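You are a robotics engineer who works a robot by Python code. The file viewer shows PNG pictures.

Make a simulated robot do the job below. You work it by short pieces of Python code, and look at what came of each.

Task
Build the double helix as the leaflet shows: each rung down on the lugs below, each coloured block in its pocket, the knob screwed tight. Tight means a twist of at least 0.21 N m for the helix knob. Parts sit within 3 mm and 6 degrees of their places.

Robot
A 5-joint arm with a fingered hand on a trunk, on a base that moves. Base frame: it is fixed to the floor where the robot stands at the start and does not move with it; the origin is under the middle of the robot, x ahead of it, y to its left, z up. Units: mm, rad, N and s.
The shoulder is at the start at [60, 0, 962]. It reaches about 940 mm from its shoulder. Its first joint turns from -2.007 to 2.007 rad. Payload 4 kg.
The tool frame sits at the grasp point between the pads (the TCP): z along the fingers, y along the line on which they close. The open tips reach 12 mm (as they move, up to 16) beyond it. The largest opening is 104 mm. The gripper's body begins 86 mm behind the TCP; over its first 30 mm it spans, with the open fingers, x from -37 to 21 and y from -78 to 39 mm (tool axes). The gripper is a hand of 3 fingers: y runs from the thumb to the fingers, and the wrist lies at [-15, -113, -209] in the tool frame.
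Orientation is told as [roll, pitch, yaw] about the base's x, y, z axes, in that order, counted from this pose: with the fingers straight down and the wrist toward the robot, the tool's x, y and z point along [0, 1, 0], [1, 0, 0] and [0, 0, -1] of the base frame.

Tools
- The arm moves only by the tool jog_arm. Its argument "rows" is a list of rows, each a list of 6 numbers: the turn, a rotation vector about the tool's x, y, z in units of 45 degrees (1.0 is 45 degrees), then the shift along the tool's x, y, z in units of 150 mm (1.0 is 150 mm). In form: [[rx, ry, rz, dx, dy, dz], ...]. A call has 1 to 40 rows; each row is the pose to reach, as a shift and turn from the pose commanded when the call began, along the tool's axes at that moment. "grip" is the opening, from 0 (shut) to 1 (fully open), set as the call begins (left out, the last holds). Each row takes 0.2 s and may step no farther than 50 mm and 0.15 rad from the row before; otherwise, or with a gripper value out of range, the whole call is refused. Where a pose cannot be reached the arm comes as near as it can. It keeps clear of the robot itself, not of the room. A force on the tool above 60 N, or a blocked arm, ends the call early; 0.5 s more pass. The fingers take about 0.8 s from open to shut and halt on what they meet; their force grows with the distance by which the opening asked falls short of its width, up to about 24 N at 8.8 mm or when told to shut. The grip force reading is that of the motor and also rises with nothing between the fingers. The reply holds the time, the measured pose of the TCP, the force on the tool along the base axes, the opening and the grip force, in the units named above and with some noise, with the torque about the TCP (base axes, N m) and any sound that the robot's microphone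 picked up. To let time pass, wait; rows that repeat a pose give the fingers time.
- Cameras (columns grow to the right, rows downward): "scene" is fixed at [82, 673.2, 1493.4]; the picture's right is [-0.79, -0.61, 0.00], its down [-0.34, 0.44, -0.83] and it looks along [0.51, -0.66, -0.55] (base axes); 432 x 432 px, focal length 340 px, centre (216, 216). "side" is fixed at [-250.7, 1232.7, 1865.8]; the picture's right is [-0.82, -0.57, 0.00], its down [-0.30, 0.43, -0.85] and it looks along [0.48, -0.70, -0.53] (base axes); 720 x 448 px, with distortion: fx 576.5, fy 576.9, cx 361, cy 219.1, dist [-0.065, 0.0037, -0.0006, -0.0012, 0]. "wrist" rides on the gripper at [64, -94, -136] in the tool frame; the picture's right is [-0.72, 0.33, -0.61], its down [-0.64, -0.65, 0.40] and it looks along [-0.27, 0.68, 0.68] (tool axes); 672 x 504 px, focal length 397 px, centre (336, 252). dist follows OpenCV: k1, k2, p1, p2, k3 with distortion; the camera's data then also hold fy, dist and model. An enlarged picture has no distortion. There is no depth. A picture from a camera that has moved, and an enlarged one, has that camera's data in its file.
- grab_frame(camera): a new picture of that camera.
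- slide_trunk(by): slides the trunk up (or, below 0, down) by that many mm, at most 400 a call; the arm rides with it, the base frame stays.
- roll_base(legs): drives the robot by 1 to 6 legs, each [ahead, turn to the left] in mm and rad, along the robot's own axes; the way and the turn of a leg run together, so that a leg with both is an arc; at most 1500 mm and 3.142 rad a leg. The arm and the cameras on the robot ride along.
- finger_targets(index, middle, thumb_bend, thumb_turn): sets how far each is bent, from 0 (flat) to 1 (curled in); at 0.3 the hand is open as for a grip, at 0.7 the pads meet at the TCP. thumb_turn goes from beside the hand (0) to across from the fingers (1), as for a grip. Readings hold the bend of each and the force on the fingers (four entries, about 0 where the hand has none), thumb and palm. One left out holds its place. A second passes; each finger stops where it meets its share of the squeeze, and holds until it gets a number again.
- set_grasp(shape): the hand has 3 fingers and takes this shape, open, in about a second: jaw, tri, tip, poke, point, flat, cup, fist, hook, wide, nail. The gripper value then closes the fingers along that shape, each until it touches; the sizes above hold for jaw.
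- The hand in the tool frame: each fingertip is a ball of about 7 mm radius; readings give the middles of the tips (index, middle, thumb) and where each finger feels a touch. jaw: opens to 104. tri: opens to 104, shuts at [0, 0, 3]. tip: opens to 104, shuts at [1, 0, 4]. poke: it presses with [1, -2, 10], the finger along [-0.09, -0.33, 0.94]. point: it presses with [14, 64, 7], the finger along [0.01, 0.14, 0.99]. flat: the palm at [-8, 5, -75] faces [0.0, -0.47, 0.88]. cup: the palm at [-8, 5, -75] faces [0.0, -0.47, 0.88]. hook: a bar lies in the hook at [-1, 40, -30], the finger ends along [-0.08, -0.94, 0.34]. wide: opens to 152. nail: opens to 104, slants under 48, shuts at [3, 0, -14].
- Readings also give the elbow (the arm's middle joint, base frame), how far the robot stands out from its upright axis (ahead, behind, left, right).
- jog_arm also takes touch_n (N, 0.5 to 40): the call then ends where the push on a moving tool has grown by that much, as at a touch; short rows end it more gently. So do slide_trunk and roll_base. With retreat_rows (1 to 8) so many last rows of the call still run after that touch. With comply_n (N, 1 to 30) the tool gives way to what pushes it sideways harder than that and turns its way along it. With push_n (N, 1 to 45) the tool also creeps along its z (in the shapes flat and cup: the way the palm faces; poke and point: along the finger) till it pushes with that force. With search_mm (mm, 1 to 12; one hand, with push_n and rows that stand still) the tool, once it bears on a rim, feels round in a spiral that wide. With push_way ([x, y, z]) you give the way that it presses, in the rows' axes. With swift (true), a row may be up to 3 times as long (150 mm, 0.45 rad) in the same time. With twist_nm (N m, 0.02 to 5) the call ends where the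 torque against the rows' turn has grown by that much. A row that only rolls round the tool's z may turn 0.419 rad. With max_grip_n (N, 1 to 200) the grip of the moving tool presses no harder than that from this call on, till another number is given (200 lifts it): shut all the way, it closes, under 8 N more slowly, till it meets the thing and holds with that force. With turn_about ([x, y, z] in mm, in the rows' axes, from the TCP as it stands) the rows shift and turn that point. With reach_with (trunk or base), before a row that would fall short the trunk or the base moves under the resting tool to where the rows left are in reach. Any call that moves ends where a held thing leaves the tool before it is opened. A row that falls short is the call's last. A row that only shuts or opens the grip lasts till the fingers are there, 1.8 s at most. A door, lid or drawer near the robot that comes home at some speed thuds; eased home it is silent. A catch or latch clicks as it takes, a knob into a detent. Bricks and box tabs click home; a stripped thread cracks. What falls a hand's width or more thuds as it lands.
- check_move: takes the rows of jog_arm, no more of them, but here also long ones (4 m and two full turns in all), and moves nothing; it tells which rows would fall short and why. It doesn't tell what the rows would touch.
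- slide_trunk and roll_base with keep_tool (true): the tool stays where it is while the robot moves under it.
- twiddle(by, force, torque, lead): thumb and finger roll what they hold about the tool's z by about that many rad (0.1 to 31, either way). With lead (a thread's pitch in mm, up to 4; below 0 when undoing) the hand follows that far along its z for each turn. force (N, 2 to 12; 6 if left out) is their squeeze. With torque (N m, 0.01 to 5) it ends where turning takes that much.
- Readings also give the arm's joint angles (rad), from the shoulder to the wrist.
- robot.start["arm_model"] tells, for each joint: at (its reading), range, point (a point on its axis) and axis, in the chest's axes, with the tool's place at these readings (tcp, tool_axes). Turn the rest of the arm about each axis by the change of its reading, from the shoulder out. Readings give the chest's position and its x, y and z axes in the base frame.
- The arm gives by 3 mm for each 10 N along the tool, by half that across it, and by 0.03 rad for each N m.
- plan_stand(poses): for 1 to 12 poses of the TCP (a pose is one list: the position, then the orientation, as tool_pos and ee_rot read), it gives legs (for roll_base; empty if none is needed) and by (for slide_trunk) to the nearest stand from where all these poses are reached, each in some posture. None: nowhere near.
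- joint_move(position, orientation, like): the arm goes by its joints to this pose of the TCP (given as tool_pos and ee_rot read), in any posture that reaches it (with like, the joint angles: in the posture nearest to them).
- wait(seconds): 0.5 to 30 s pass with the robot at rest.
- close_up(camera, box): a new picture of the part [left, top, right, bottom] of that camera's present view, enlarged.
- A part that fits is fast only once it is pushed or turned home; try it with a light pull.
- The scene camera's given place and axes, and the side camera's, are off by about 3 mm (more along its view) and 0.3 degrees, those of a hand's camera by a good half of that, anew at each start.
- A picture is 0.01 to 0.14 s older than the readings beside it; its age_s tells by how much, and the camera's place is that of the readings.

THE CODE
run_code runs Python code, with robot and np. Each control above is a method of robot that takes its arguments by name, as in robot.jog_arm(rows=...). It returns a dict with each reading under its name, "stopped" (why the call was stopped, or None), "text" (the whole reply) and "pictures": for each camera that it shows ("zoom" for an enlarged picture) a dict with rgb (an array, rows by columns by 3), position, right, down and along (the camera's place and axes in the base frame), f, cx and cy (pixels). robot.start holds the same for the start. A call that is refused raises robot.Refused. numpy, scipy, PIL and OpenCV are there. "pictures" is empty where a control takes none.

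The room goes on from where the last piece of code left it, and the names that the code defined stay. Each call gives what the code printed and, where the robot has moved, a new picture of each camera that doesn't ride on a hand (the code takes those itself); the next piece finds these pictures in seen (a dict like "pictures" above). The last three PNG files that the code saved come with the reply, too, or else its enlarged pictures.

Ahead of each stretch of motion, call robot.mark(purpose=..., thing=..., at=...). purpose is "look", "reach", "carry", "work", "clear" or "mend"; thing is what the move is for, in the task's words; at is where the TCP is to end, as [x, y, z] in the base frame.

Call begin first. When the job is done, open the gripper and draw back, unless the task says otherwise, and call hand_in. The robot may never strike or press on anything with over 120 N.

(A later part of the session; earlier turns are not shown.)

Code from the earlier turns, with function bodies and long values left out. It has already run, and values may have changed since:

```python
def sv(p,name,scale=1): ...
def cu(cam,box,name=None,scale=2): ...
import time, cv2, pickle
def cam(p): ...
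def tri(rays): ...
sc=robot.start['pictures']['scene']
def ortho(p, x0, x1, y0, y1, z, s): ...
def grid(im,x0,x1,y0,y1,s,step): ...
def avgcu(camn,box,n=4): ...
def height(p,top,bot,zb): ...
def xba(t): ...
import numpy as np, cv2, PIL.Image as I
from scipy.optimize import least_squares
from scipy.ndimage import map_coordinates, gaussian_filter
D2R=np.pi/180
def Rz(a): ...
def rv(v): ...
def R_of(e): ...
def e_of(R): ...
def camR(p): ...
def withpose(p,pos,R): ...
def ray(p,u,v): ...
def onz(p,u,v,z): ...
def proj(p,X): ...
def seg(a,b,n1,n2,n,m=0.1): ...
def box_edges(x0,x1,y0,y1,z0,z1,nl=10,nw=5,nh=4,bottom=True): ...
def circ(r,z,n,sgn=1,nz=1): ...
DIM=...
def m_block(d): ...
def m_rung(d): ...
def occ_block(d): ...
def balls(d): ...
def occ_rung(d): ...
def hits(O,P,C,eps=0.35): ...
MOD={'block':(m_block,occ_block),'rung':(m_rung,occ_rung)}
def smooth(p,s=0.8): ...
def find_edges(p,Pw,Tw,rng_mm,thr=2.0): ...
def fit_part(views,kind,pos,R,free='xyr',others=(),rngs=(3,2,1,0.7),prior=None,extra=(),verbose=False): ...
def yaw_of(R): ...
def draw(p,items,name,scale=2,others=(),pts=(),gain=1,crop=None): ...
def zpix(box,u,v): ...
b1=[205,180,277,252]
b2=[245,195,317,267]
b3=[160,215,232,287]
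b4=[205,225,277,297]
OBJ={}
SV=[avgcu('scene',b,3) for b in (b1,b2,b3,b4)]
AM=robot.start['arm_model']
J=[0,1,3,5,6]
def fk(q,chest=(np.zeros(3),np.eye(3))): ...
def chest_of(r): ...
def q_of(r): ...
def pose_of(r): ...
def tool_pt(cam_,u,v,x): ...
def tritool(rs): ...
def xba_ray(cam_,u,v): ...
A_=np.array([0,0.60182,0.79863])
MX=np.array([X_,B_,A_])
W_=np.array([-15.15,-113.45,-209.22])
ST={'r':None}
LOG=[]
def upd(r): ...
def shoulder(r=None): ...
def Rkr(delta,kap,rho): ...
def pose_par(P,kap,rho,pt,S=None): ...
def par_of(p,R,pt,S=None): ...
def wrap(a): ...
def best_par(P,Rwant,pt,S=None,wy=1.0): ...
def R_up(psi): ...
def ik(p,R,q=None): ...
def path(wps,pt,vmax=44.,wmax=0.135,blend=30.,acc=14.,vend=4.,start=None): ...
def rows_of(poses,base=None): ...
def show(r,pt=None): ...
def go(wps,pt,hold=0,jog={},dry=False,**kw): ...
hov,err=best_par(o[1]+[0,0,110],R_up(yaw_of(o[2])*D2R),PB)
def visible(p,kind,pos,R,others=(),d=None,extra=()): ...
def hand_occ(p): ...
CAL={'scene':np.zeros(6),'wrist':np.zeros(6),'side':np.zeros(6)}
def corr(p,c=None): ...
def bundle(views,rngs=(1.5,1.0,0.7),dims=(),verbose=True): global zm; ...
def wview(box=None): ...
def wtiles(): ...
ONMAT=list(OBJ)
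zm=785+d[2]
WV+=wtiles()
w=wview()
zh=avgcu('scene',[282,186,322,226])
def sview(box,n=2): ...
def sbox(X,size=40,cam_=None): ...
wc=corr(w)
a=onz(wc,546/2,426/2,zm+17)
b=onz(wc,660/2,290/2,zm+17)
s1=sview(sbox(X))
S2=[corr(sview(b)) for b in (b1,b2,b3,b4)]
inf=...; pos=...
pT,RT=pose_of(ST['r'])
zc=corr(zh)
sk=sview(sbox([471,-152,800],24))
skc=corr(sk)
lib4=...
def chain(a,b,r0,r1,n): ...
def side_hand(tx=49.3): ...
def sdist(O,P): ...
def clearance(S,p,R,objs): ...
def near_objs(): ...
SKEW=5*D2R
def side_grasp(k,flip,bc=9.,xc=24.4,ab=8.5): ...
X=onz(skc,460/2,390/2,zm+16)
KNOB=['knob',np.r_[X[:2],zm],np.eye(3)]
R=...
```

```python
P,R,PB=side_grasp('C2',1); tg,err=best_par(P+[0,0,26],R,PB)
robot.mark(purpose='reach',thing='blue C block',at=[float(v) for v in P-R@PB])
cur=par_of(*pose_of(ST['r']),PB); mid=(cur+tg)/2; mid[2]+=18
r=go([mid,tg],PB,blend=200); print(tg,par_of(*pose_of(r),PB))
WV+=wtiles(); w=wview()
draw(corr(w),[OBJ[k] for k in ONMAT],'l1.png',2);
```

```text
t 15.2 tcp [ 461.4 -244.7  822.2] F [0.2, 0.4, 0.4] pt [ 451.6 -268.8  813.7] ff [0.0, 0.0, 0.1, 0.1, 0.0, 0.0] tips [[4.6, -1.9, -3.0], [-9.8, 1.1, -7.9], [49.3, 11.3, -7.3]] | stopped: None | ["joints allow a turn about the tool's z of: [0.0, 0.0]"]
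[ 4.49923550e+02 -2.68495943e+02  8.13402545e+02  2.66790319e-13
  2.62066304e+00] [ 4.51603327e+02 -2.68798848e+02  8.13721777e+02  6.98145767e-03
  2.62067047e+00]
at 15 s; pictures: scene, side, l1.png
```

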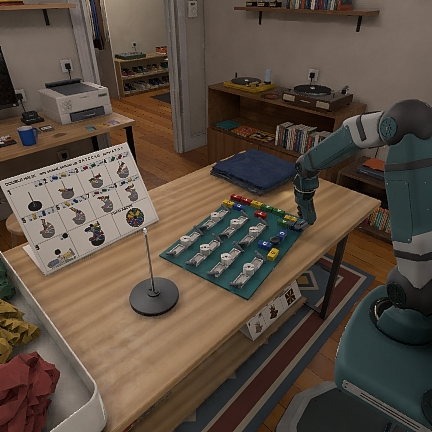

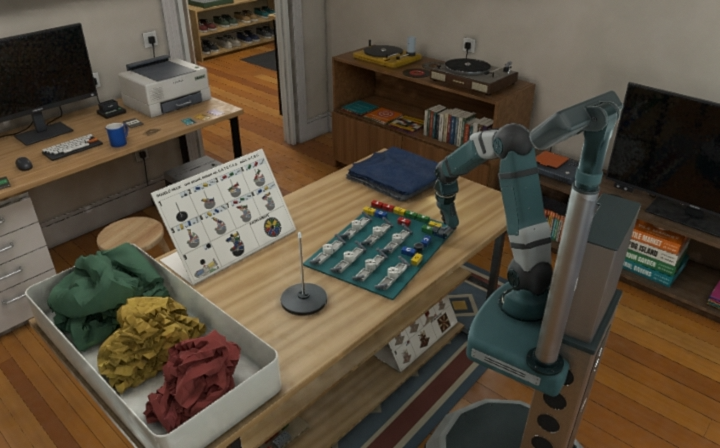

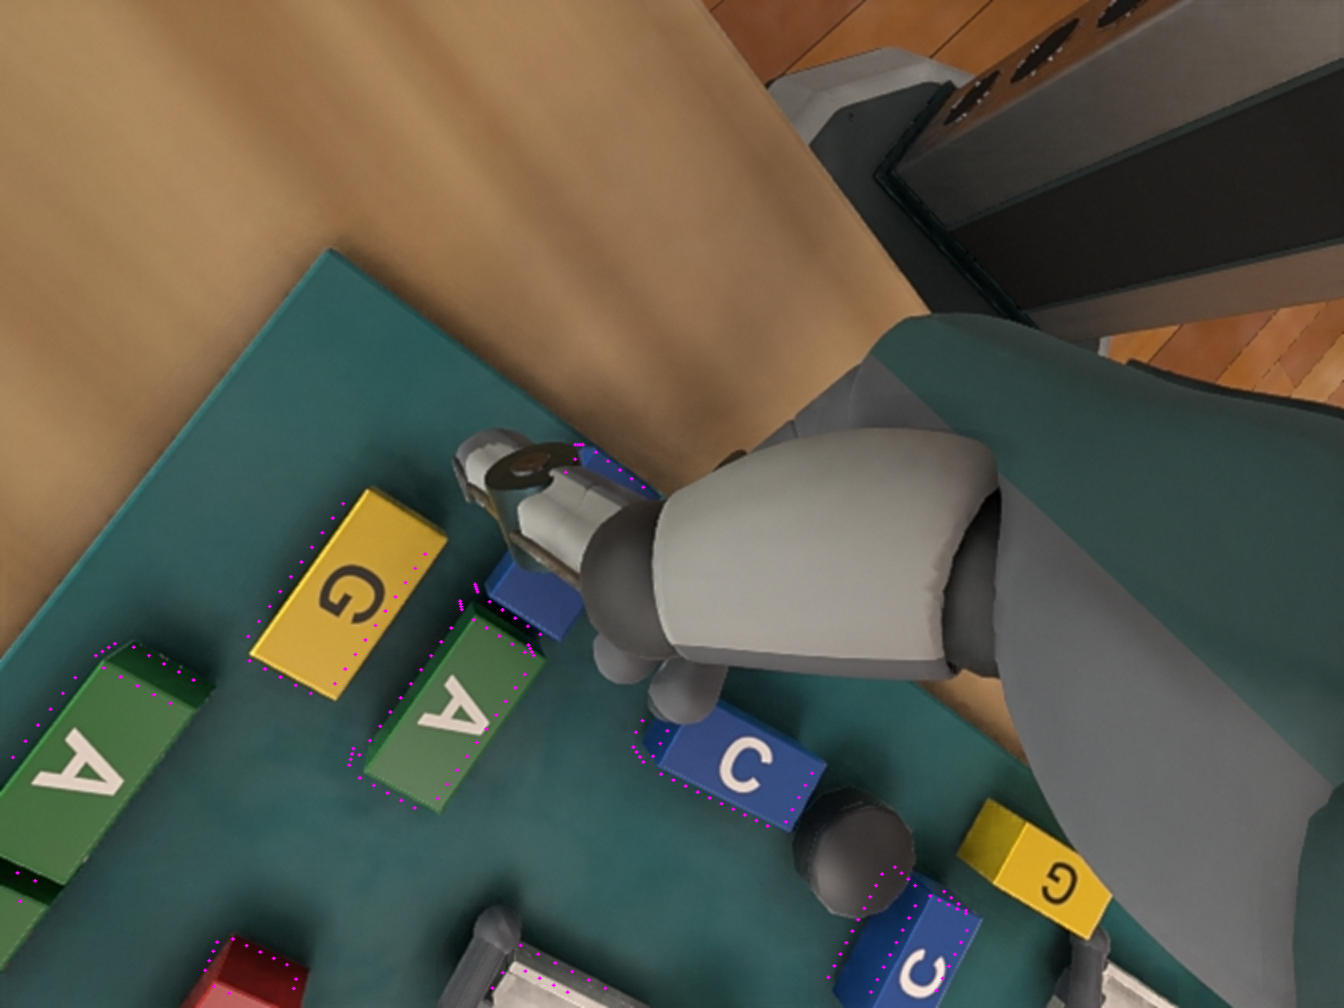

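```python
CAL['wrist'][:3]+=camR(w).T@np.array([0.4,-1.0,0])*0
t0=time.time(); bundle(SV+WV,rngs=(3,2,1.2,0.7,0.6)); print(time.time()-t0)
print(OBJ['C2'][1],yaw_of(OBJ['C2'][2]))
p,R=pose_of(r)
draw(corr(w),[OBJ[k] for k in ONMAT],'l1.png',2,pts=[p+R@np.array(t) for t in r['fingertips']]);
```

```text
zm 788.10 +- 1.58 {'scene': [-0.35, 0.11, -0.48, -0.08, -0.09, 0.03], 'wrist': [-0.83, 0.49, -0.66, 0.14, 0.13, 0.04]} sd [1.55 1.39 1.22 0.04 0.07 0.07 0.52 0.29 1.52 0.07 0.07 0.1 ] {}
per pose [[0.31, -0.01, 0.08, -0.01, 0.05, 0.05], [-0.3, 0.03, -0.17, 0.02, -0.03, -0.05], [-0.04, -0.0, 0.08, 0.01, -0.01, 0.0]]
[('scene', 868, 0.045), ('scene', 680, 0.065), ('scene', 428, 0.031), ('scene', 564, 0.034), ('wrist', 108, 0.062), ('wrist', 76, 0.043), ('wrist', 78, 0.103), ('wrist', 105, 0.081), ('wrist', 10, 0.208), ('wrist', 132, 0.039), ('wrist', 48, 0.097)]
16.28519368171692
[ 449.59308867 -267.44058531  788.0955358 ] 2.9351440322636555
at 15 s; pictures: l1.png
```

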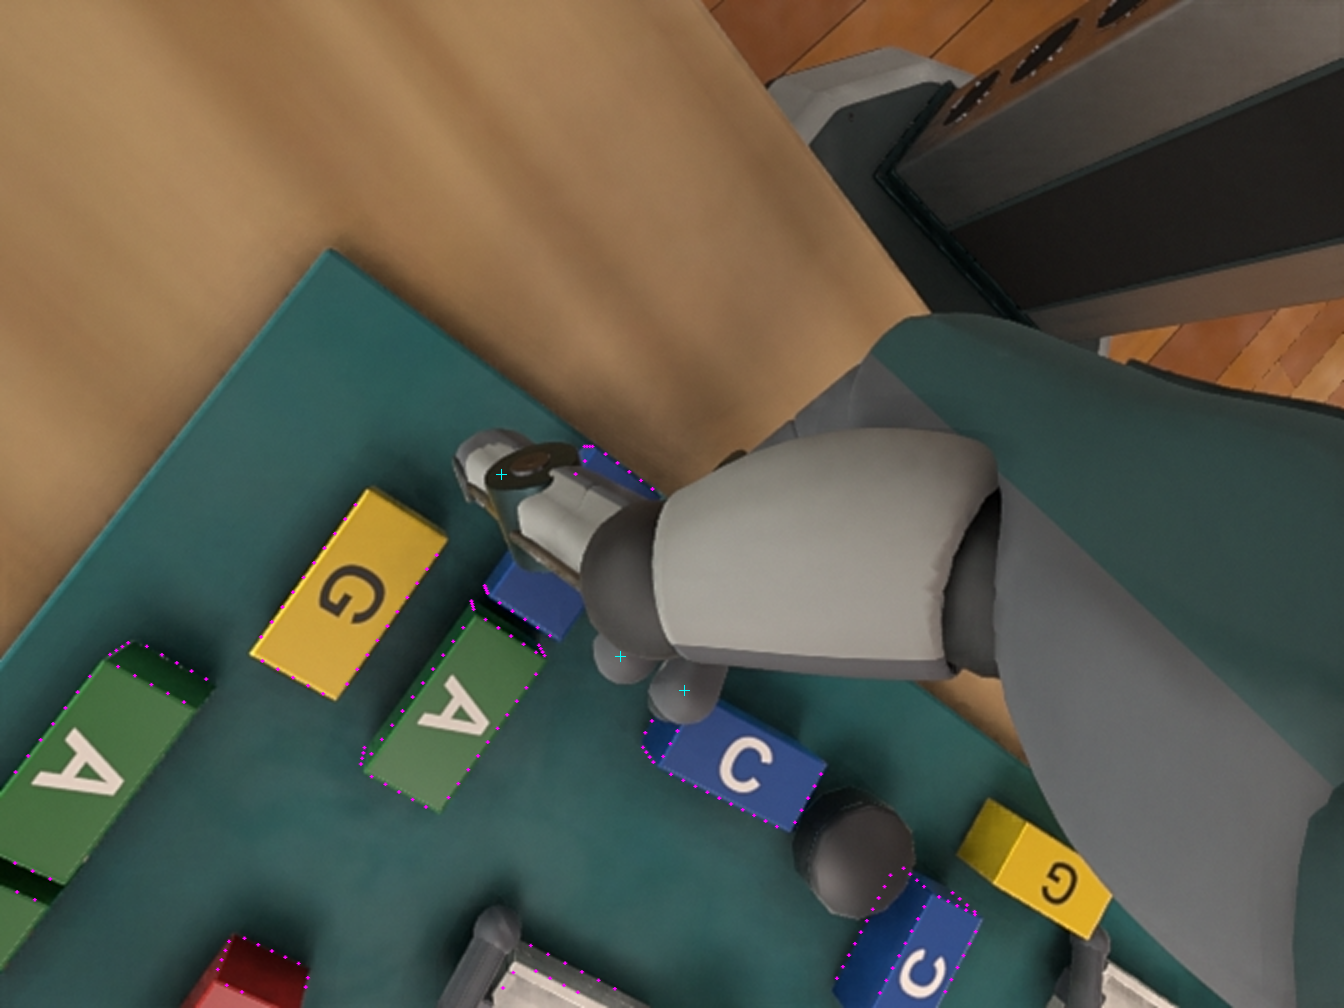

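```python
Ms=[l for l in LOG if round(l['t'],1) in (4.6,7.8,9.3,15.2)]
PB0=MX.T@np.array([21.8,8,8.]); PB1=MX.T@np.array([23.5,8,8.5])
T=[pose_par(hov[:3],hov[3],hov[4],PB0)[:2], pose_par([452.082533,-323.516989,815.571461],0,-0.757971676,PB1)[:2], pose_par(tg[:3],tg[3],tg[4],PB)[:2]]
C=pose_of(Ms[0])
for i in range(3):
    M0=pose_of(Ms[i]); M1=pose_of(Ms[i+1]); t=T[i]
    C=(C[0]+C[1]@M0[1].T@(t[0]-M0[0]),C[1]@M0[1].T@t[1])
    qm,em=ik(*M1,q_of(Ms[i+1])); qt,et=ik(*t,qm); qc,ec=ik(*C,qm)
    print('dq move',(q_of(Ms[i+1])-q_of(Ms[i])).round(3)); print('  meas-target',((qm-qt)*1000).round(1),' meas-chain',((qm-qc)*1000).round(1),(M1[0]-C[0]).round(1),'res',round(em,2),round(et,2),round(ec,2),' read-ik',((q_of(Ms[i+1])-qm)*1000).round(1),Ms[i+1]['chest position'])
print(robot.check_move(rows=[[0,0,0,0,0,0]])['text']); p,R=pose_of(ST['r']); print((np.array(ST['r']['fingertips'])@R.T+p).round(1)); print((np.array(ST['r']['fingertips'])@C[1].T+C[0]).round(1))
print({k:v for k,v in robot.check_move(rows=[[0,0,0,0,0,0]]).items()})
```

```text
dq move [-0.473  0.21  -0.059  0.497 -0.781]
  meas-target [-4.8 -0.9  5.4 -5.1  3.4]  meas-chain [-4.8 -0.9  5.4 -5.1  3.4] [ 1.4  2.3 -1.4] res 0.19 0.03 0.03  read-ik [ 4.1  0.2 -2.9  3.6 -3.2] [-0.2, -0.4, 962.5]
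dq move [ 0.     0.066  0.122 -0.186  0.008]
  meas-target [ 6.7 -1.  -0.5  4.2 -4.7]  meas-chain [ 1.7 -0.8  3.5 -0.5 -1.1] [-1.5  0.  -0.6] res 0.09 0.03 0.14  read-ik [ 0.3 -1.2  1.8 -1.  -0.5] [-0.1, -0.7, 962.5]
dq move [-0.159 -0.309  0.508 -0.208  3.383]
  meas-target [-1.3 -0.4  0.5 -7.1  0.2]  meas-chain [ 0.3 -1.4  3.4 -6.8 -0.8] [ 0.2 -0.2 -0.1] res 0.12 0.02 0.13  read-ik [-0.6 -1.2 -1.4  2.9 -1. ] [-0.2, -0.6, 962.5]
every row is in reach
fingertips at the last pose, as now bent (base frame): [[462.0, -249.0, 825.0], [460.0, -234.0, 830.0], [447.0, -293.0, 829.0]]
[[ 463.1 -249.4  825.3]
 [ 460.6 -234.8  830.1]
 [ 448.4 -293.6  829.6]]
[[ 462.9 -249.1  825.4]
 [ 460.4 -234.6  830.3]
 [ 448.2 -293.3  829.7]]
{'stopped': None, 'text': 'every row is in reach\nfingertips at the last pose, as now bent (base frame): [[462.0, -249.0, 825.0], [460.0, -234.0, 830.0], [447.0, -293.0, 829.0]]', 'every row is in reach': '', 'fingertips at the last pose, as now bent (base frame)': [[462.0, -249.0, 825.0], [460.0, -234.0, 830.0], [447.0, -293.0, 829.0]], 'pictures': {}}
at 15 s; pictures: scene, side
```

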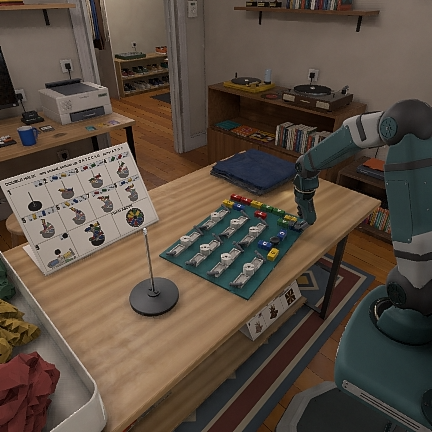

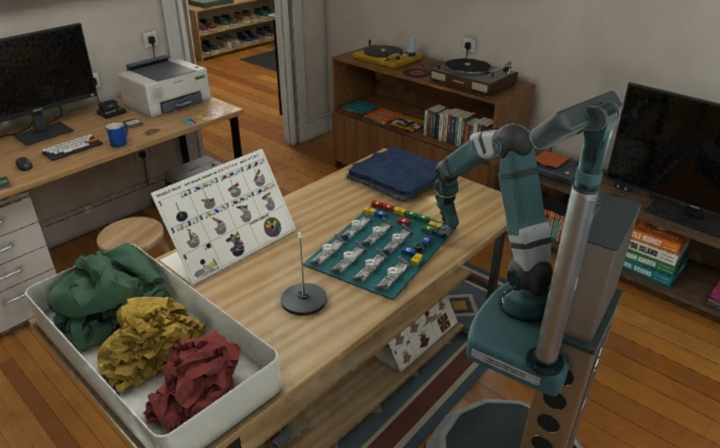

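```python
KEY='fingertips at the last pose, as now bent (base frame)'
rng=np.random.default_rng(0)
def get_cmd(n=16,verbose=False):
    p,R=pose_of(ST['r']); T=np.array(ST['r']['fingertips']); D=[];Y=[]
    for i in range(n):
        d=rng.normal(size=3); d=d/np.linalg.norm(d)*rng.uniform(250,400); d=d if i%2==0 else -D[-1]+rng.uniform(-1,1,3)
        c=robot.check_move(rows=[[0,0,0,*[float(v) for v in d/150]]])
        if KEY not in c: print(c['text']); return None
        D.append(d); Y.append(c[KEY])
    D=np.array(D);Y=np.array(Y)
    f=lambda x: ((D[:,None]+T[None])@(rv(x[3:])@R).T+p+x[:3]-Y).ravel()
    s=least_squares(f,np.zeros(6))
    if verbose: print('cmd-meas',s.x[:3].round(2),(s.x[3:]*1000).round(1),'rms',s.fun.std().round(2))
    return p+s.x[:3],rv(s.x[3:])@R
t0=time.time(); print(get_cmd(verbose=True)); print(time.time()-t0); get_cmd(verbose=True)
```

```text
cmd-meas [-1.08  0.61 -0.25] [1.5 5.9 0.1] rms 0.4
(array([ 460.31632751, -244.08682214,  821.94688681]), array([[-0.03491998, -0.79800913,  0.60163279],
       [-0.9993883 ,  0.0267357 , -0.02254413],
       [ 0.00190534, -0.60205201, -0.7984546 ]]))
1.832890272140503
cmd-meas [-1.07  0.59 -0.31] [1.3 5.6 0.1] rms 0.45
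at 15 s; pictures: scene, side
```

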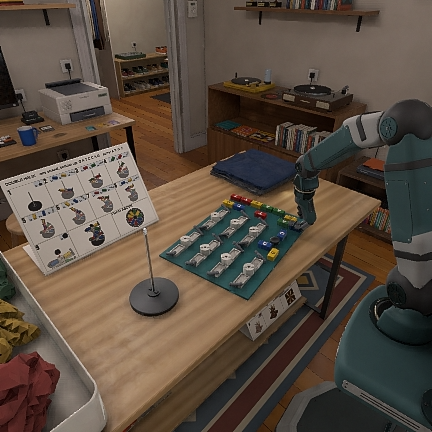

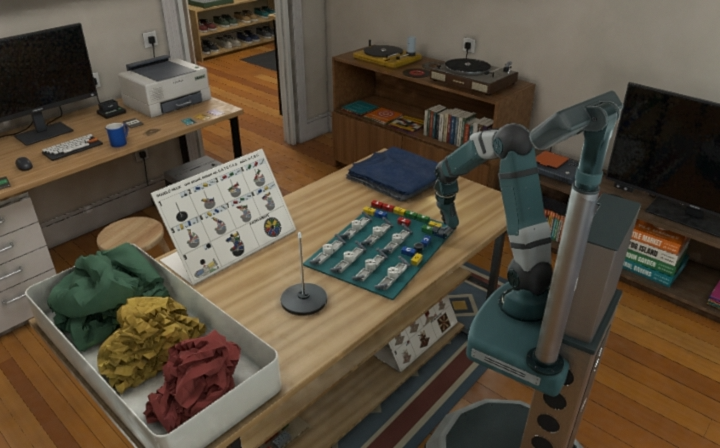

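```python
ERR=[]
def go(wps,pt,hold=0,jog={},dry=False,quiet=False,**kw):
    C=ST.get('cmd') if ST.get('cmd_t')==ST['r']['t'] else get_cmd()
    ps=path(wps,pt,start=par_of(*C,pt),**kw); ps+=[ps[-1]]*hold
    q=q_of(ST['r']); lim=np.array(AM['range'])[J]; Q=[]
    for p,R in ps:
        q,e=ik(p,R,q); Q.append(q)
        if e>3 or (q<lim[:,0]+0.01).any() or (q>lim[:,1]-0.01).any(): raise Exception('out of reach %s %s %s'%(p,q,e))
    rows=rows_of(ps,C)
    if dry: print(len(ps),'rows; q',q.round(2),robot.check_move(rows=rows)['text']); return ps
    q0=q_of(ST['r']); r=upd(robot.jog_arm(rows=rows,**jog)); ST['cmd']=get_cmd(); ST['cmd_t']=r['t']
    if not quiet: show(r,pt)
    M=pose_of(r); qm,_=ik(*M); qc,_=ik(*ST['cmd'],qm); Q=[q0]+Q
    e=M[0]+M[1]@pt-ST['cmd'][0]-ST['cmd'][1]@pt
    ERR.append(dict(e=e,eq=qm-qc,last=Q[-1]-Q[max(0,len(Q)-3-hold)],tot=Q[-1]-q0,q=qm,t=r['t']))
    print('   off aim',(M[0]+M[1]@pt-np.array(wps[-1][:3])).round(2),'meas-cmd',e.round(2),'joints',((qm-qc)*1000).round(1),'last dq',(ERR[-1]['last']*1000).round(0))
    return r
P,R,PB=side_grasp('C2',1,xc=25.2); tg,err=best_par(P,R,PB)
via=tg.copy(); via[2]+=19
r=go([via,tg],PB,blend=5,vmax=8,jog=dict(touch_n=2.5))
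w=wview([200,160,400,310]); p,R=pose_of(r); wc=corr(w); wc2=dict(wc); del wc2['tool']
draw(wc2,[OBJ['C2']],'l1.png',1.5);
s1=sview(sbox(P+[0,0,12],30)); s2=corr(s1); del s2['tool']; draw(s2,[OBJ['C2']],'l2.png',2);
```

```text
t 16.6 tcp [ 458.9 -242.3  797. ] F [0.4, 0.5, -0.2] pt [ 449.1 -267.2  788.5] ff [0.0, 0.1, 0.1, 0.0, 0.0, 0.1] tips [[4.6, -1.9, -3.0], [-9.8, 1.1, -7.9], [49.3, 11.3, -7.3]] | stopped: None | ["joints allow a turn about the tool's z of: [0.0, 0.0]"]
   off aim [-0.48  0.22  0.44] meas-cmd [-0.42  0.2   0.5 ] joints [ 0.5 -4.2  5.4 -5.4 -4.3] last dq [ -0.  24.   8. -32.   0.]
at 17 s; pictures: scene, side, l1.png, l2.png
```

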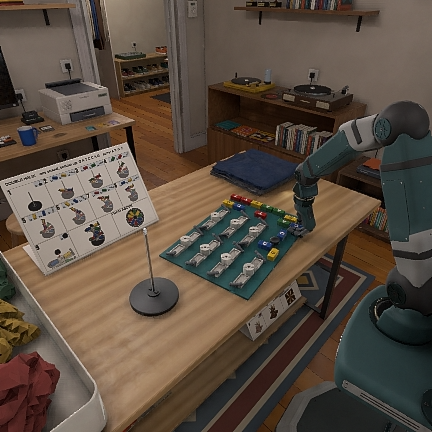

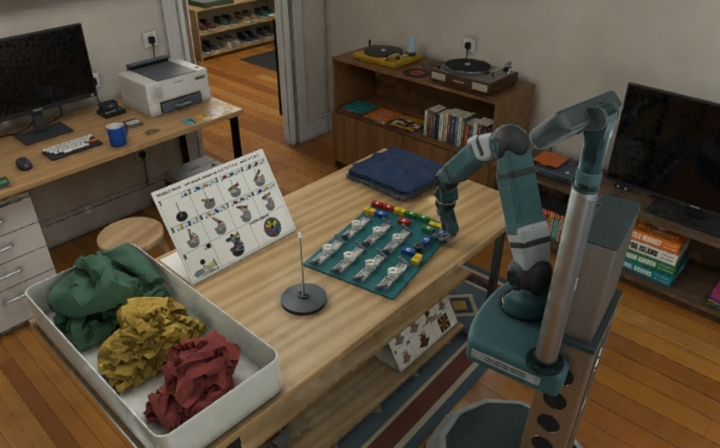

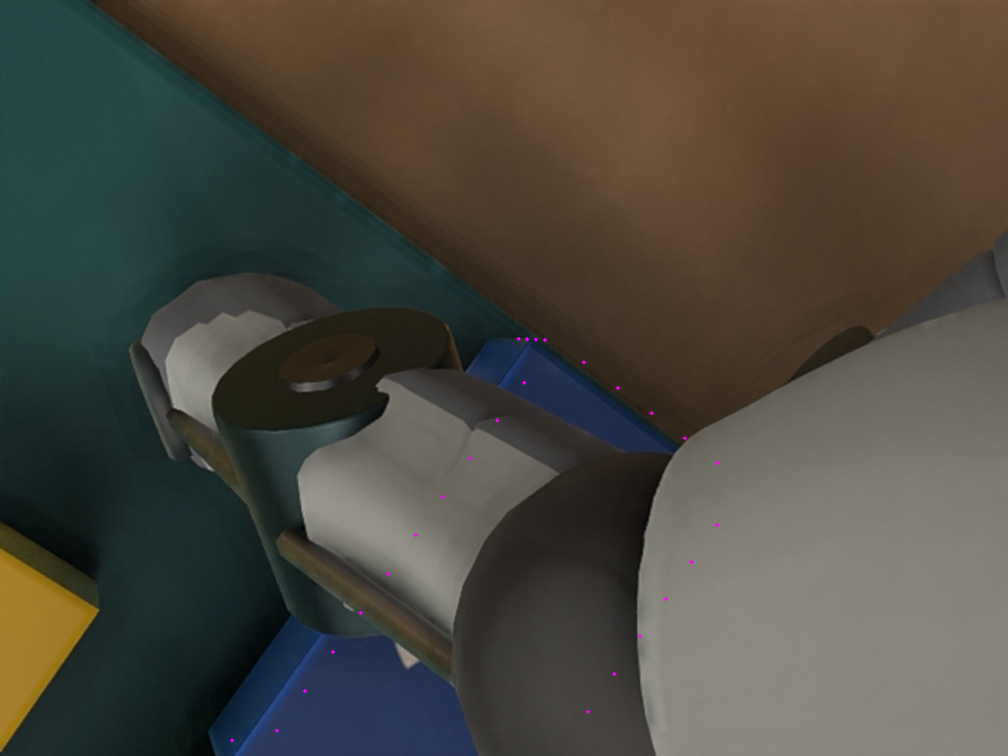

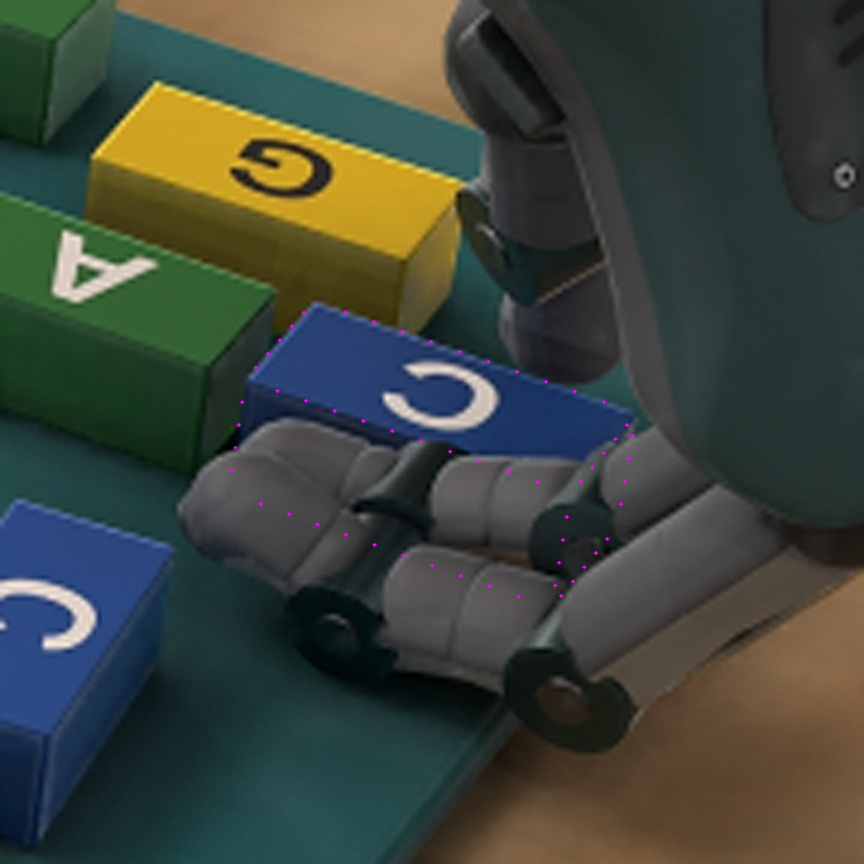

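```python
r=upd(robot.finger_targets(thumb_turn=0.72)); show(r,PB); print(r['text'])
w=wview([200,200,400,350]); wc=corr(w); wc2=dict(wc); del wc2['tool']
draw(wc2,[OBJ['C2']],'l1.png',1.5);
s1=sview(sbox(P+[0,0,12],30)); s2=corr(s1); del s2['tool']; draw(s2,[OBJ['C2']],'l2.png',2);
```

```text
t 17.9 tcp [ 458.5 -243.7  798.2] F [-0.3, 0.32, 1.43] pt [ 448.7 -268.6  789.8] ff [7.4, 0.1, 0.0, 0.0, 7.7, 0.0] tips [[6.1, -0.2, -2.6], [-9.8, 1.1, -7.9], [40.5, 6.4, -4.2]] | stopped: None | ['touch: [[12.5, 13.2, -13.8], -, [32.4, 1.6, -11.3]]']
t: 17.9
tool_pos: [458.5, -243.7, 798.2]
ee_rot: [0.005, 0.649, 3.111]
ft_force: [0.7, 0.4, 3.0]
mean force: [-0.3, 0.32, 1.43]
wrist_torque: [-0.06, 0.05, 0.0]
opening: 20.0
grip_force: 8.0
shape: fingers
bend: [0.74, 0.76, 0.74, 0.77]
finger forces: [7.4, 0.1, 0.0, 0.0, 7.7, 0.0]
fingertips: [[6.1, -1.7, -2.0], [-9.8, -3.9, -7.0], [40.5, 2.6, -7.2]]
touch: [[12.5, 13.2, -13.8], -, [32.4, 1.6, -11.3]]
joint angles: [0.557, 0.368, 0.0, 2.016, 0.0, 0.75, 2.616]
elbow: [189.9, -83.8, 1266.3]
trunk travel left (down, up): [-475.0, 515.0]
robot x, y, heading: [2.2, 0.8, 0.004]
stands out: [482.0, 286.0, 326.0, 326.0]
chest position: [-0.2, -0.6, 962.5]
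chest axes: [[1.0, 0.0001, 0.0], [-0.0001, 1.0, 0.0], [0.0, 0.0, 1.0]]
at 18 s; pictures: scene, side, l1.png, l2.png
```

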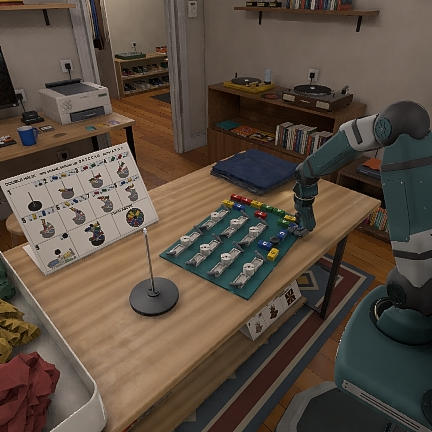

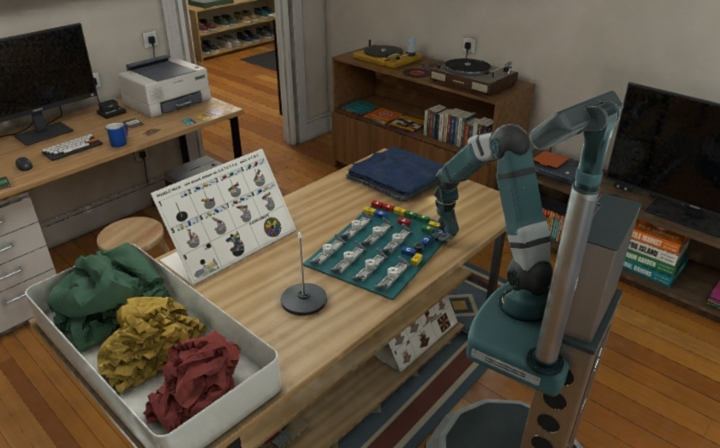

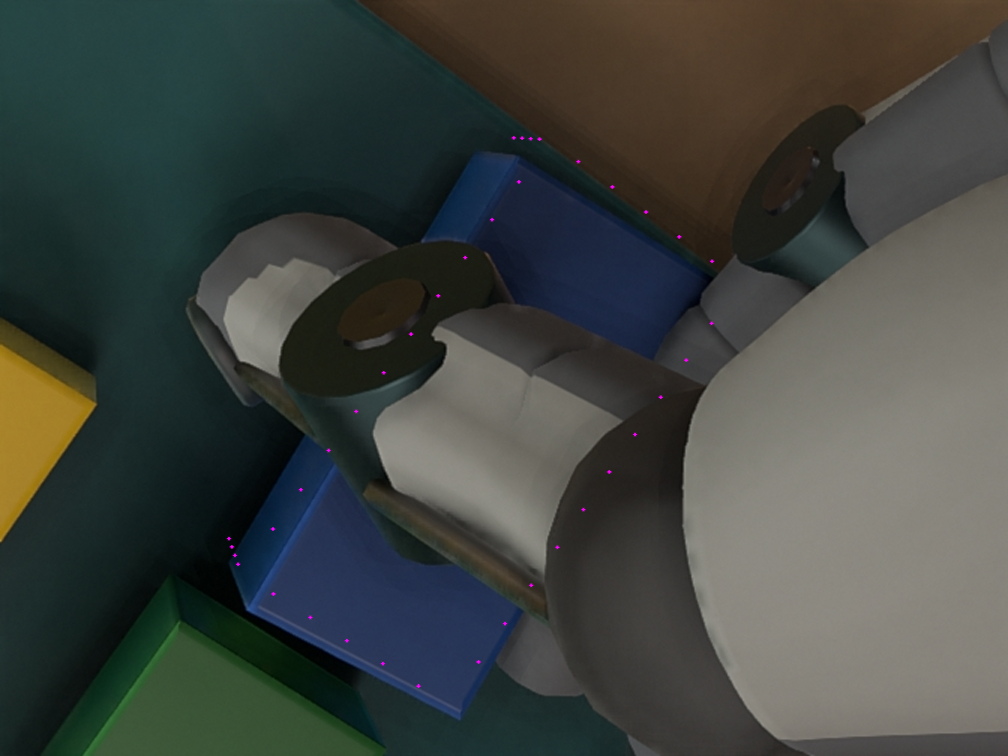

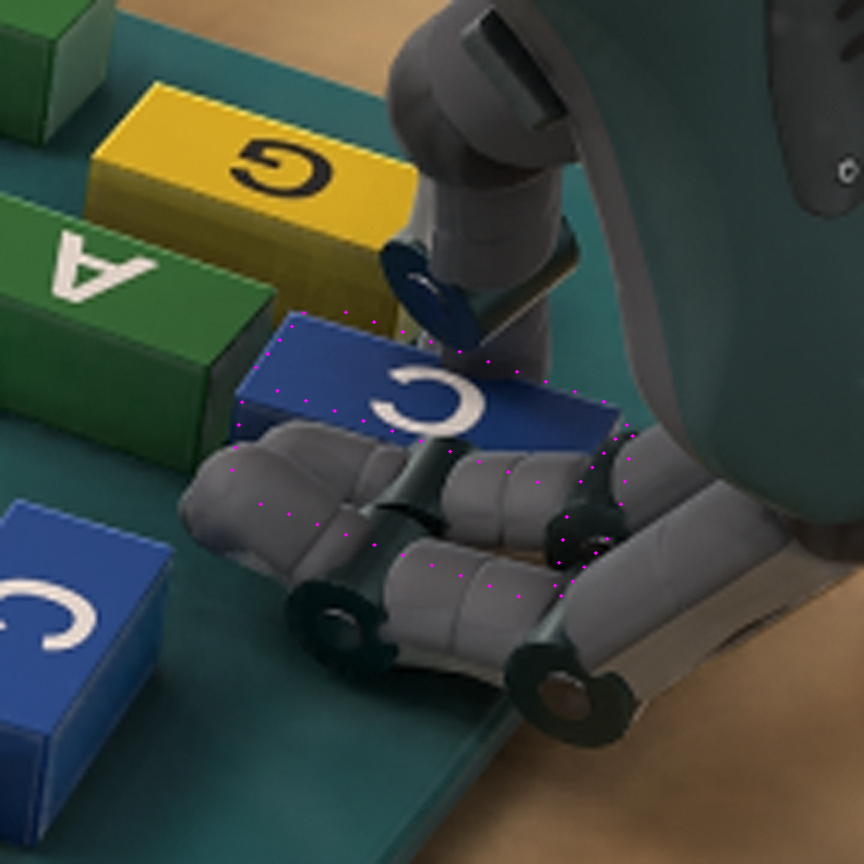

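```python
def pocket(k,s):
    o=OBJ[k]; return o[1]+o[2]@np.array([s*41.55,0,5.])
robot.mark(purpose='carry',thing='blue C block',at=[float(v) for v in pocket('R1',-1)+[-23,9,8]])
ONMAT.remove('C2')
ST['cmd_t']=None
up=tg.copy(); up[2]+=32
r=go([up],PB,vmax=14); print(r['text'].split('touch')[1].split('\n')[0] if 'touch' in r['text'] else 'no touch')
HB=[215,200,395,345]
def held_block(guess=None,name='l1.png',rngs=(3,2,1.2,0.7,0.5),scene=True,free='xyzrab'):
    p,R=pose_of(ST['r']); w=corr(wview(HB))
    if guess is None:
        e1=MX.T@np.array([np.sin(SKEW),np.cos(SKEW),0]); guess=(MX.T@np.array([23,9,8.5]),np.stack([e1,np.cross(-A_,e1),-A_],1))
    pos,Rb=p+R@guess[0],R@guess[1]; V=[w]
    if scene: s=corr(sview(sbox(pos+[0,0,10],24))); V.append(s)
    pos,Rb,inf=fit_part(V,'block',pos,Rb,free=free,rngs=rngs,prior=dict(x=4,y=4,z=2,r=8,a=8,b=8))
    ims=[draw(v,[('block',pos,Rb)],None,1.5 if i==0 else 1.75,gain=1.4) for i,v in enumerate(V)]
    H=max(i.shape[0] for i in ims); I.fromarray(np.hstack([np.pad(i,((0,H-i.shape[0]),(0,0),(0,0))) for i in ims])).save(name)
    rel=(R.T@(pos-p),R.T@Rb); M=MX@rel[1]
    print('in hand xba',(MX@rel[0]).round(2),'skew %.1f roll %.1f pitch %.1f'%(np.degrees(np.arctan2(M[0,0],M[1,0])),np.degrees(np.arcsin(M[2,1])),np.degrees(np.arcsin(M[2,0]))),inf)
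    return rel
rel=held_block()
```

```text
t 19.0 tcp [ 458.5 -242.5  828.3] F [0.4, -0.8, -0.9] pt [ 448.7 -267.4  819.8] ff [3.5, 0.1, 0.1, 0.0, 3.3, 0.0] tips [[6.0, -1.2, -3.4], [-9.8, 1.1, -7.9], [39.2, 6.5, -5.9]] | stopped: None | ['touch: [[13.0, 9.8, -14.7], -, [32.9, -1.6, -11.5]]', "joints allow a turn about the tool's z of: [0.0, 0.0]"]
   off aim [-0.88  0.02 -0.26] meas-cmd [-1.66  0.47 -0.72] joints [ 1.4 -4.7 10.1 -8.9 -4.9] last dq [  0. -27. -13.  39.  -0.]
: [[13.0, 9.8, -14.7], -, [32.9, -1.6, -11.5]]
in hand xba [24.74  7.12  5.96] skew 8.8 roll -2.9 pitch -9.4 {'n': 35, 'med': 0.09, 'inl': 0.89, 'dx': array([ 1.81, -1.8 ,  2.55,  4.  ,  2.92, -9.39])}
at 19 s; pictures: scene, side, l1.png
```

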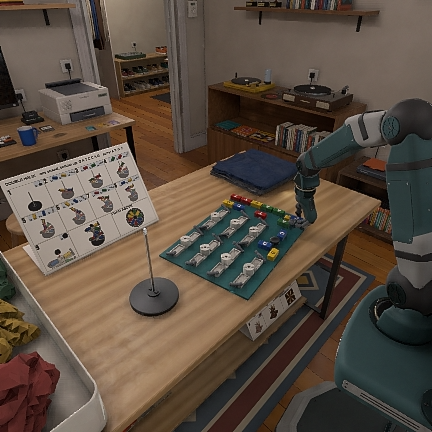

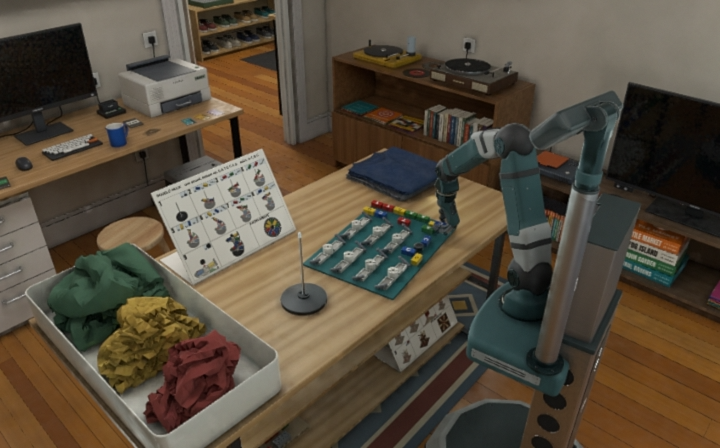

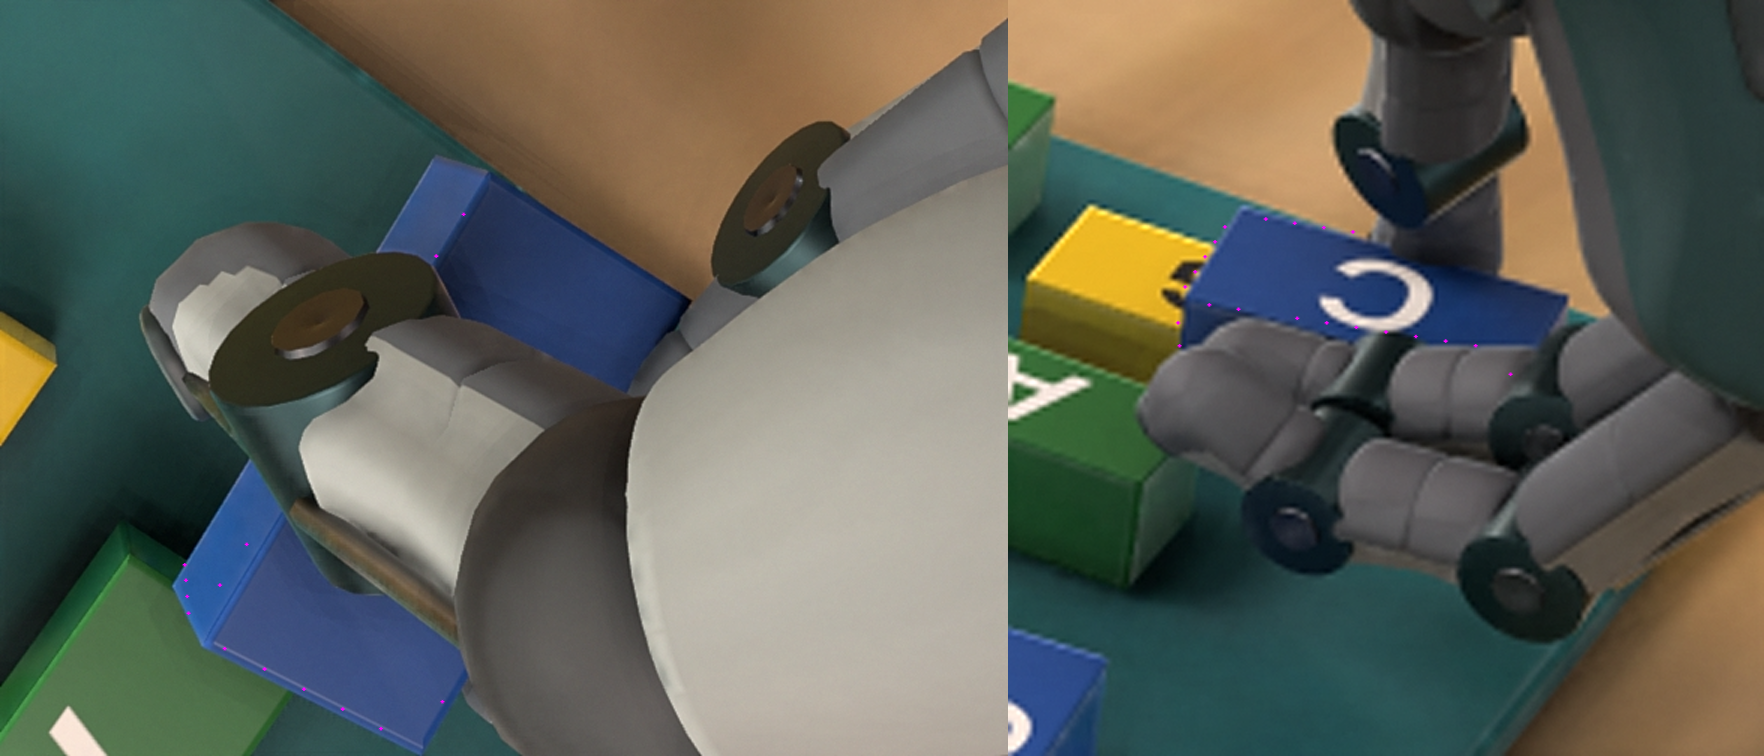

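```python
lib5=r'''
def colmask(p,c):
    if '_m'+c in p: return p['_m'+c]
    hsv=cv2.cvtColor(gaussian_filter(np.asarray(p['rgb'],np.float32),(1,1,0))/255,cv2.COLOR_RGB2HSV); h,s,v=hsv[...,0],hsv[...,1],hsv[...,2]
    m={'C':(h>203)&(h<245)&(s>0.27),'G':(h>38)&(h<62)&(s>0.5)&(v>0.22),'A':(h>90)&(h<150)&(s>0.27),'T':((h>340)|(h<12))&(s>0.38)}[c]
    p['_m'+c]=m; return m
def vis_block(p,c,pos,R,inset=1.3,others=()):
    d=DIM; E=np.array(box_edges(-d['L']/2,d['L']/2,-d['W']/2,d['W']/2,0,d['H'],24,12,6)); C=np.array(p['position']); Cl=R.T@(C-pos)
    v=Cl-E[:,:3]; v/=np.linalg.norm(v,axis=1,keepdims=True); f1=(v*E[:,6:9]).sum(1); f2=(v*E[:,9:12]).sum(1)
    ok=((f1>0.1)|(f2>0.1))&~(((f1>0.015)&(f1<0.07))|((f2>0.015)&(f2<0.07))); m=colmask(p,c); H,W=m.shape
    for f,n in ((f1,E[:,9:12]),(f2,E[:,6:9])):
        dist=np.minimum(inset/np.maximum(f,0.2),8)[:,None]
        uv=proj(p,(E[:,:3]-n*dist)@R.T+pos); ins=(uv[:,0]>6)&(uv[:,0]<W-6)&(uv[:,1]>6)&(uv[:,1]<H-6)
        u=np.clip(uv[:,0].astype(int),0,W-1); w=np.clip(uv[:,1].astype(int),0,H-1); ok&=(f<0.07)|(m[w,u]&ins)
    if p['cam']!='wrist':
        Pw=E[:,:3]@R.T+pos; ok&=~hits([(a,b,r-2.0) for a,b,r in hand_occ(p)],Pw+(C-Pw)/np.linalg.norm(C-pos)*3,C)
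    for k2,p2,R2 in others:
        if np.linalg.norm(p2-pos)<140: Pw=E[:,:3]@R.T+pos; ok&=~hits(MOD[k2][1](d),(Pw-p2)@R2,R2.T@(C-p2),0.0)
    return E[ok]
def fit_block(views,c,pos,R,free='xyzrab',rngs=(3,2,1.2,0.7,0.5),prior=dict(x=4,y=4,z=2,r=8,a=8,b=8),others=()):
    pos0=np.array(pos,float); Rs=R.copy(); x=np.zeros(len(free))
    def pose(x):
        v=dict(zip(free,x)); Rr=Rz(v.get('r',0)*D2R)@Rs@rv(np.array([v.get('a',0),v.get('b',0),0])*D2R); c0=np.array([0,0,12.])
        return pos0+np.array([v.get('x',0),v.get('y',0),v.get('z',0)])+Rs@c0-Rr@c0,Rr
    for rg in rngs:
        pos,R=pose(x); obs=[]
        for p in views:
            E=vis_block(p,c,pos,R,0.8+rg*0.7,others)
            if len(E)<4: continue
            q,n,ok,w,ppm=find_edges(p,E[:,:3]@R.T+pos,E[:,3:6]@R.T,rg,thr=1.0); obs.append((p,E[ok,:3],q[ok],n[ok],np.maximum(w[ok],0.6)/ppm*p.get('wt',1)))
        def res(x):
            ps,Rr=pose(x); o=[((proj(p,P@Rr.T+ps)-q)*n).sum(1)*w for p,P,q,n,w in obs]
            o.append(np.array([x[i]*0.3/prior[k] for i,k in enumerate(free) if k in prior])); return np.concatenate(o)
        s=least_squares(res,x,loss='cauchy',f_scale=max(0.15,rg*0.3)); x=s.x
    pos,R=pose(x); r=res(x)
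    return pos,R,dict(n=[len(o[1]) for o in obs],med=round(float(np.median(np.abs(r))),3),inl=round(float(np.mean(np.abs(r)<0.3)),2),dx=np.round(x,1).tolist())
def drawb(p,c,pos,R,scale,gain=1.4,items=(),others=()):
    im=draw(p,list(items),None,scale,gain=gain); E=vis_block(p,c,pos,R,1.1,others)
    for u,v in proj(p,E[:,:3]@R.T+pos)*scale: cv2.circle(im,(int((u-.5)*16),int((v-.5)*16)),22,(255,255,255) if c=='T' else (255,0,80),-1,cv2.LINE_AA,4)
    return im
def side_by_side(ims,name):
    H=max(i.shape[0] for i in ims); I.fromarray(np.hstack([np.pad(i,((0,H-i.shape[0]),(0,0),(0,0))) for i in ims])).save(name)
HB=[200,200,410,358]
def held_block(c,guess=None,name='l1.png',scene=True,scale=1.0,**kw):
    p,R=pose_of(ST['r']); w=corr(wview(HB))
    if guess is None:
        e1=MX.T@np.array([np.sin(SKEW),np.cos(SKEW),0]); guess=(MX.T@np.array([23,8,7.5]),np.stack([e1,np.cross(-A_,e1),-A_],1))
    pos,Rb=p+R@guess[0],R@guess[1]; V=[w]
    if scene: s=corr(sview(sbox(pos+[0,0,10],24))); s['wt']=0.6; V.append(s)
    pos,Rb,inf=fit_block(V,c,pos,Rb,**kw)
    if name: side_by_side([drawb(v,c,pos,Rb,scale*(1 if i==0 else 504/432)) for i,v in enumerate(V)],name)
    rel=(R.T@(pos-p),R.T@Rb); M=MX@rel[1]
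    print('in hand xba',(MX@rel[0]).round(2),'skew %.1f roll %.1f pitch %.1f'%(np.degrees(np.arctan2(M[0,0],M[1,0])),np.degrees(np.arcsin(M[2,1])),np.degrees(np.arcsin(M[2,0]))),inf)
    return rel
'''
open('lib5.py','w').write(lib5); exec(lib5)
rel=held_block('C',scale=1.4); rel2=held_block('C',scene=False,name=None)
```

```text
in hand xba [24.02  4.64  7.85] skew 9.1 roll -4.4 pitch -1.4 {'n': [61, 29], 'med': 0.104, 'inl': 0.98, 'dx': [3.5, -0.2, -0.4, 4.1, 4.5, -1.4]}
in hand xba [23.9   4.62  8.68] skew 9.1 roll -4.6 pitch -1.4 {'n': [61], 'med': 0.02, 'inl': 1.0, 'dx': [3.5, -0.0, -1.2, 4.2, 4.6, -1.4]}
at 19 s; pictures: l1.png
```

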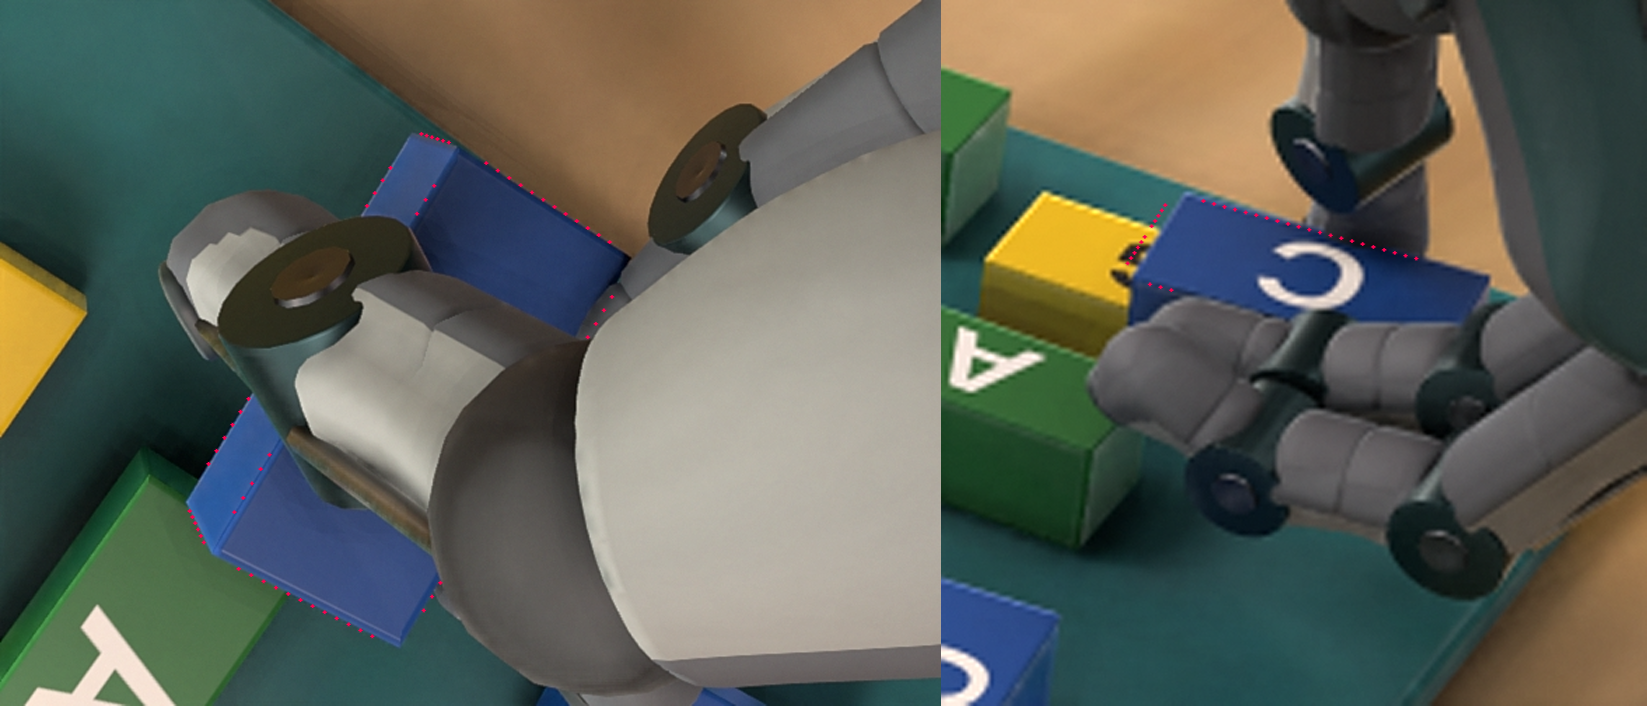

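```python
p,R=pose_of(ST['r']); Vw=corr(wview(HB)); Vs=corr(sview(sbox(p+R@rel[0]+[0,0,10],24),3)); Vs['wt']=1.0
for pit in (-12,-6,0,6):
  for dz in (0,):
    Rb=R@rel[1]@rv([0,-(pit+1.4)*D2R,0]); c0=np.array([0,0,17.]); pos=p+R@rel[0]+R@rel[1]@c0-Rb@c0+[0,0,dz]
    pos,Rb,inf=fit_block([Vw,Vs],'C',pos,Rb,rngs=(2.5,2.5,1.5,1,0.6)); M=MX@R.T@Rb
    print(pit,(MX@R.T@(pos-p)).round(2),'skew %.1f roll %.1f pitch %.1f'%(np.degrees(np.arctan2(M[0,0],M[1,0])),np.degrees(np.arcsin(M[2,1])),np.degrees(np.arcsin(M[2,0]))),inf)
    if pit==-6: side_by_side([drawb(Vw,'C',pos,Rb,1.4),drawb(Vs,'C',pos,Rb,1.65,items=[OBJ['A3'],OBJ['G2'],OBJ['C3']])],'l1.png')
```

```text
-12 [24.03  4.51  7.63] skew 8.9 roll -4.4 pitch -0.7 {'n': [62, 31], 'med': 0.09, 'inl': 0.9, 'dx': [-0.9, -0.2, 0.2, -0.2, -0.1, -9.9]}
-6 [24.02  4.49  7.63] skew 8.9 roll -4.4 pitch -0.7 {'n': [62, 31], 'med': 0.097, 'inl': 0.91, 'dx': [-0.4, -0.1, 0.2, -0.2, -0.1, -3.9]}
0 [24.03  4.51  7.63] skew 8.9 roll -4.4 pitch -0.7 {'n': [62, 31], 'med': 0.093, 'inl': 0.91, 'dx': [0.1, -0.0, 0.2, -0.2, -0.1, 2.1]}
6 [24.02  4.54  7.65] skew 8.9 roll -4.3 pitch -0.9 {'n': [61, 31], 'med': 0.109, 'inl': 0.93, 'dx': [0.6, 0.0, 0.1, -0.1, -0.2, 7.9]}
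at 19 s; pictures: l1.png
```

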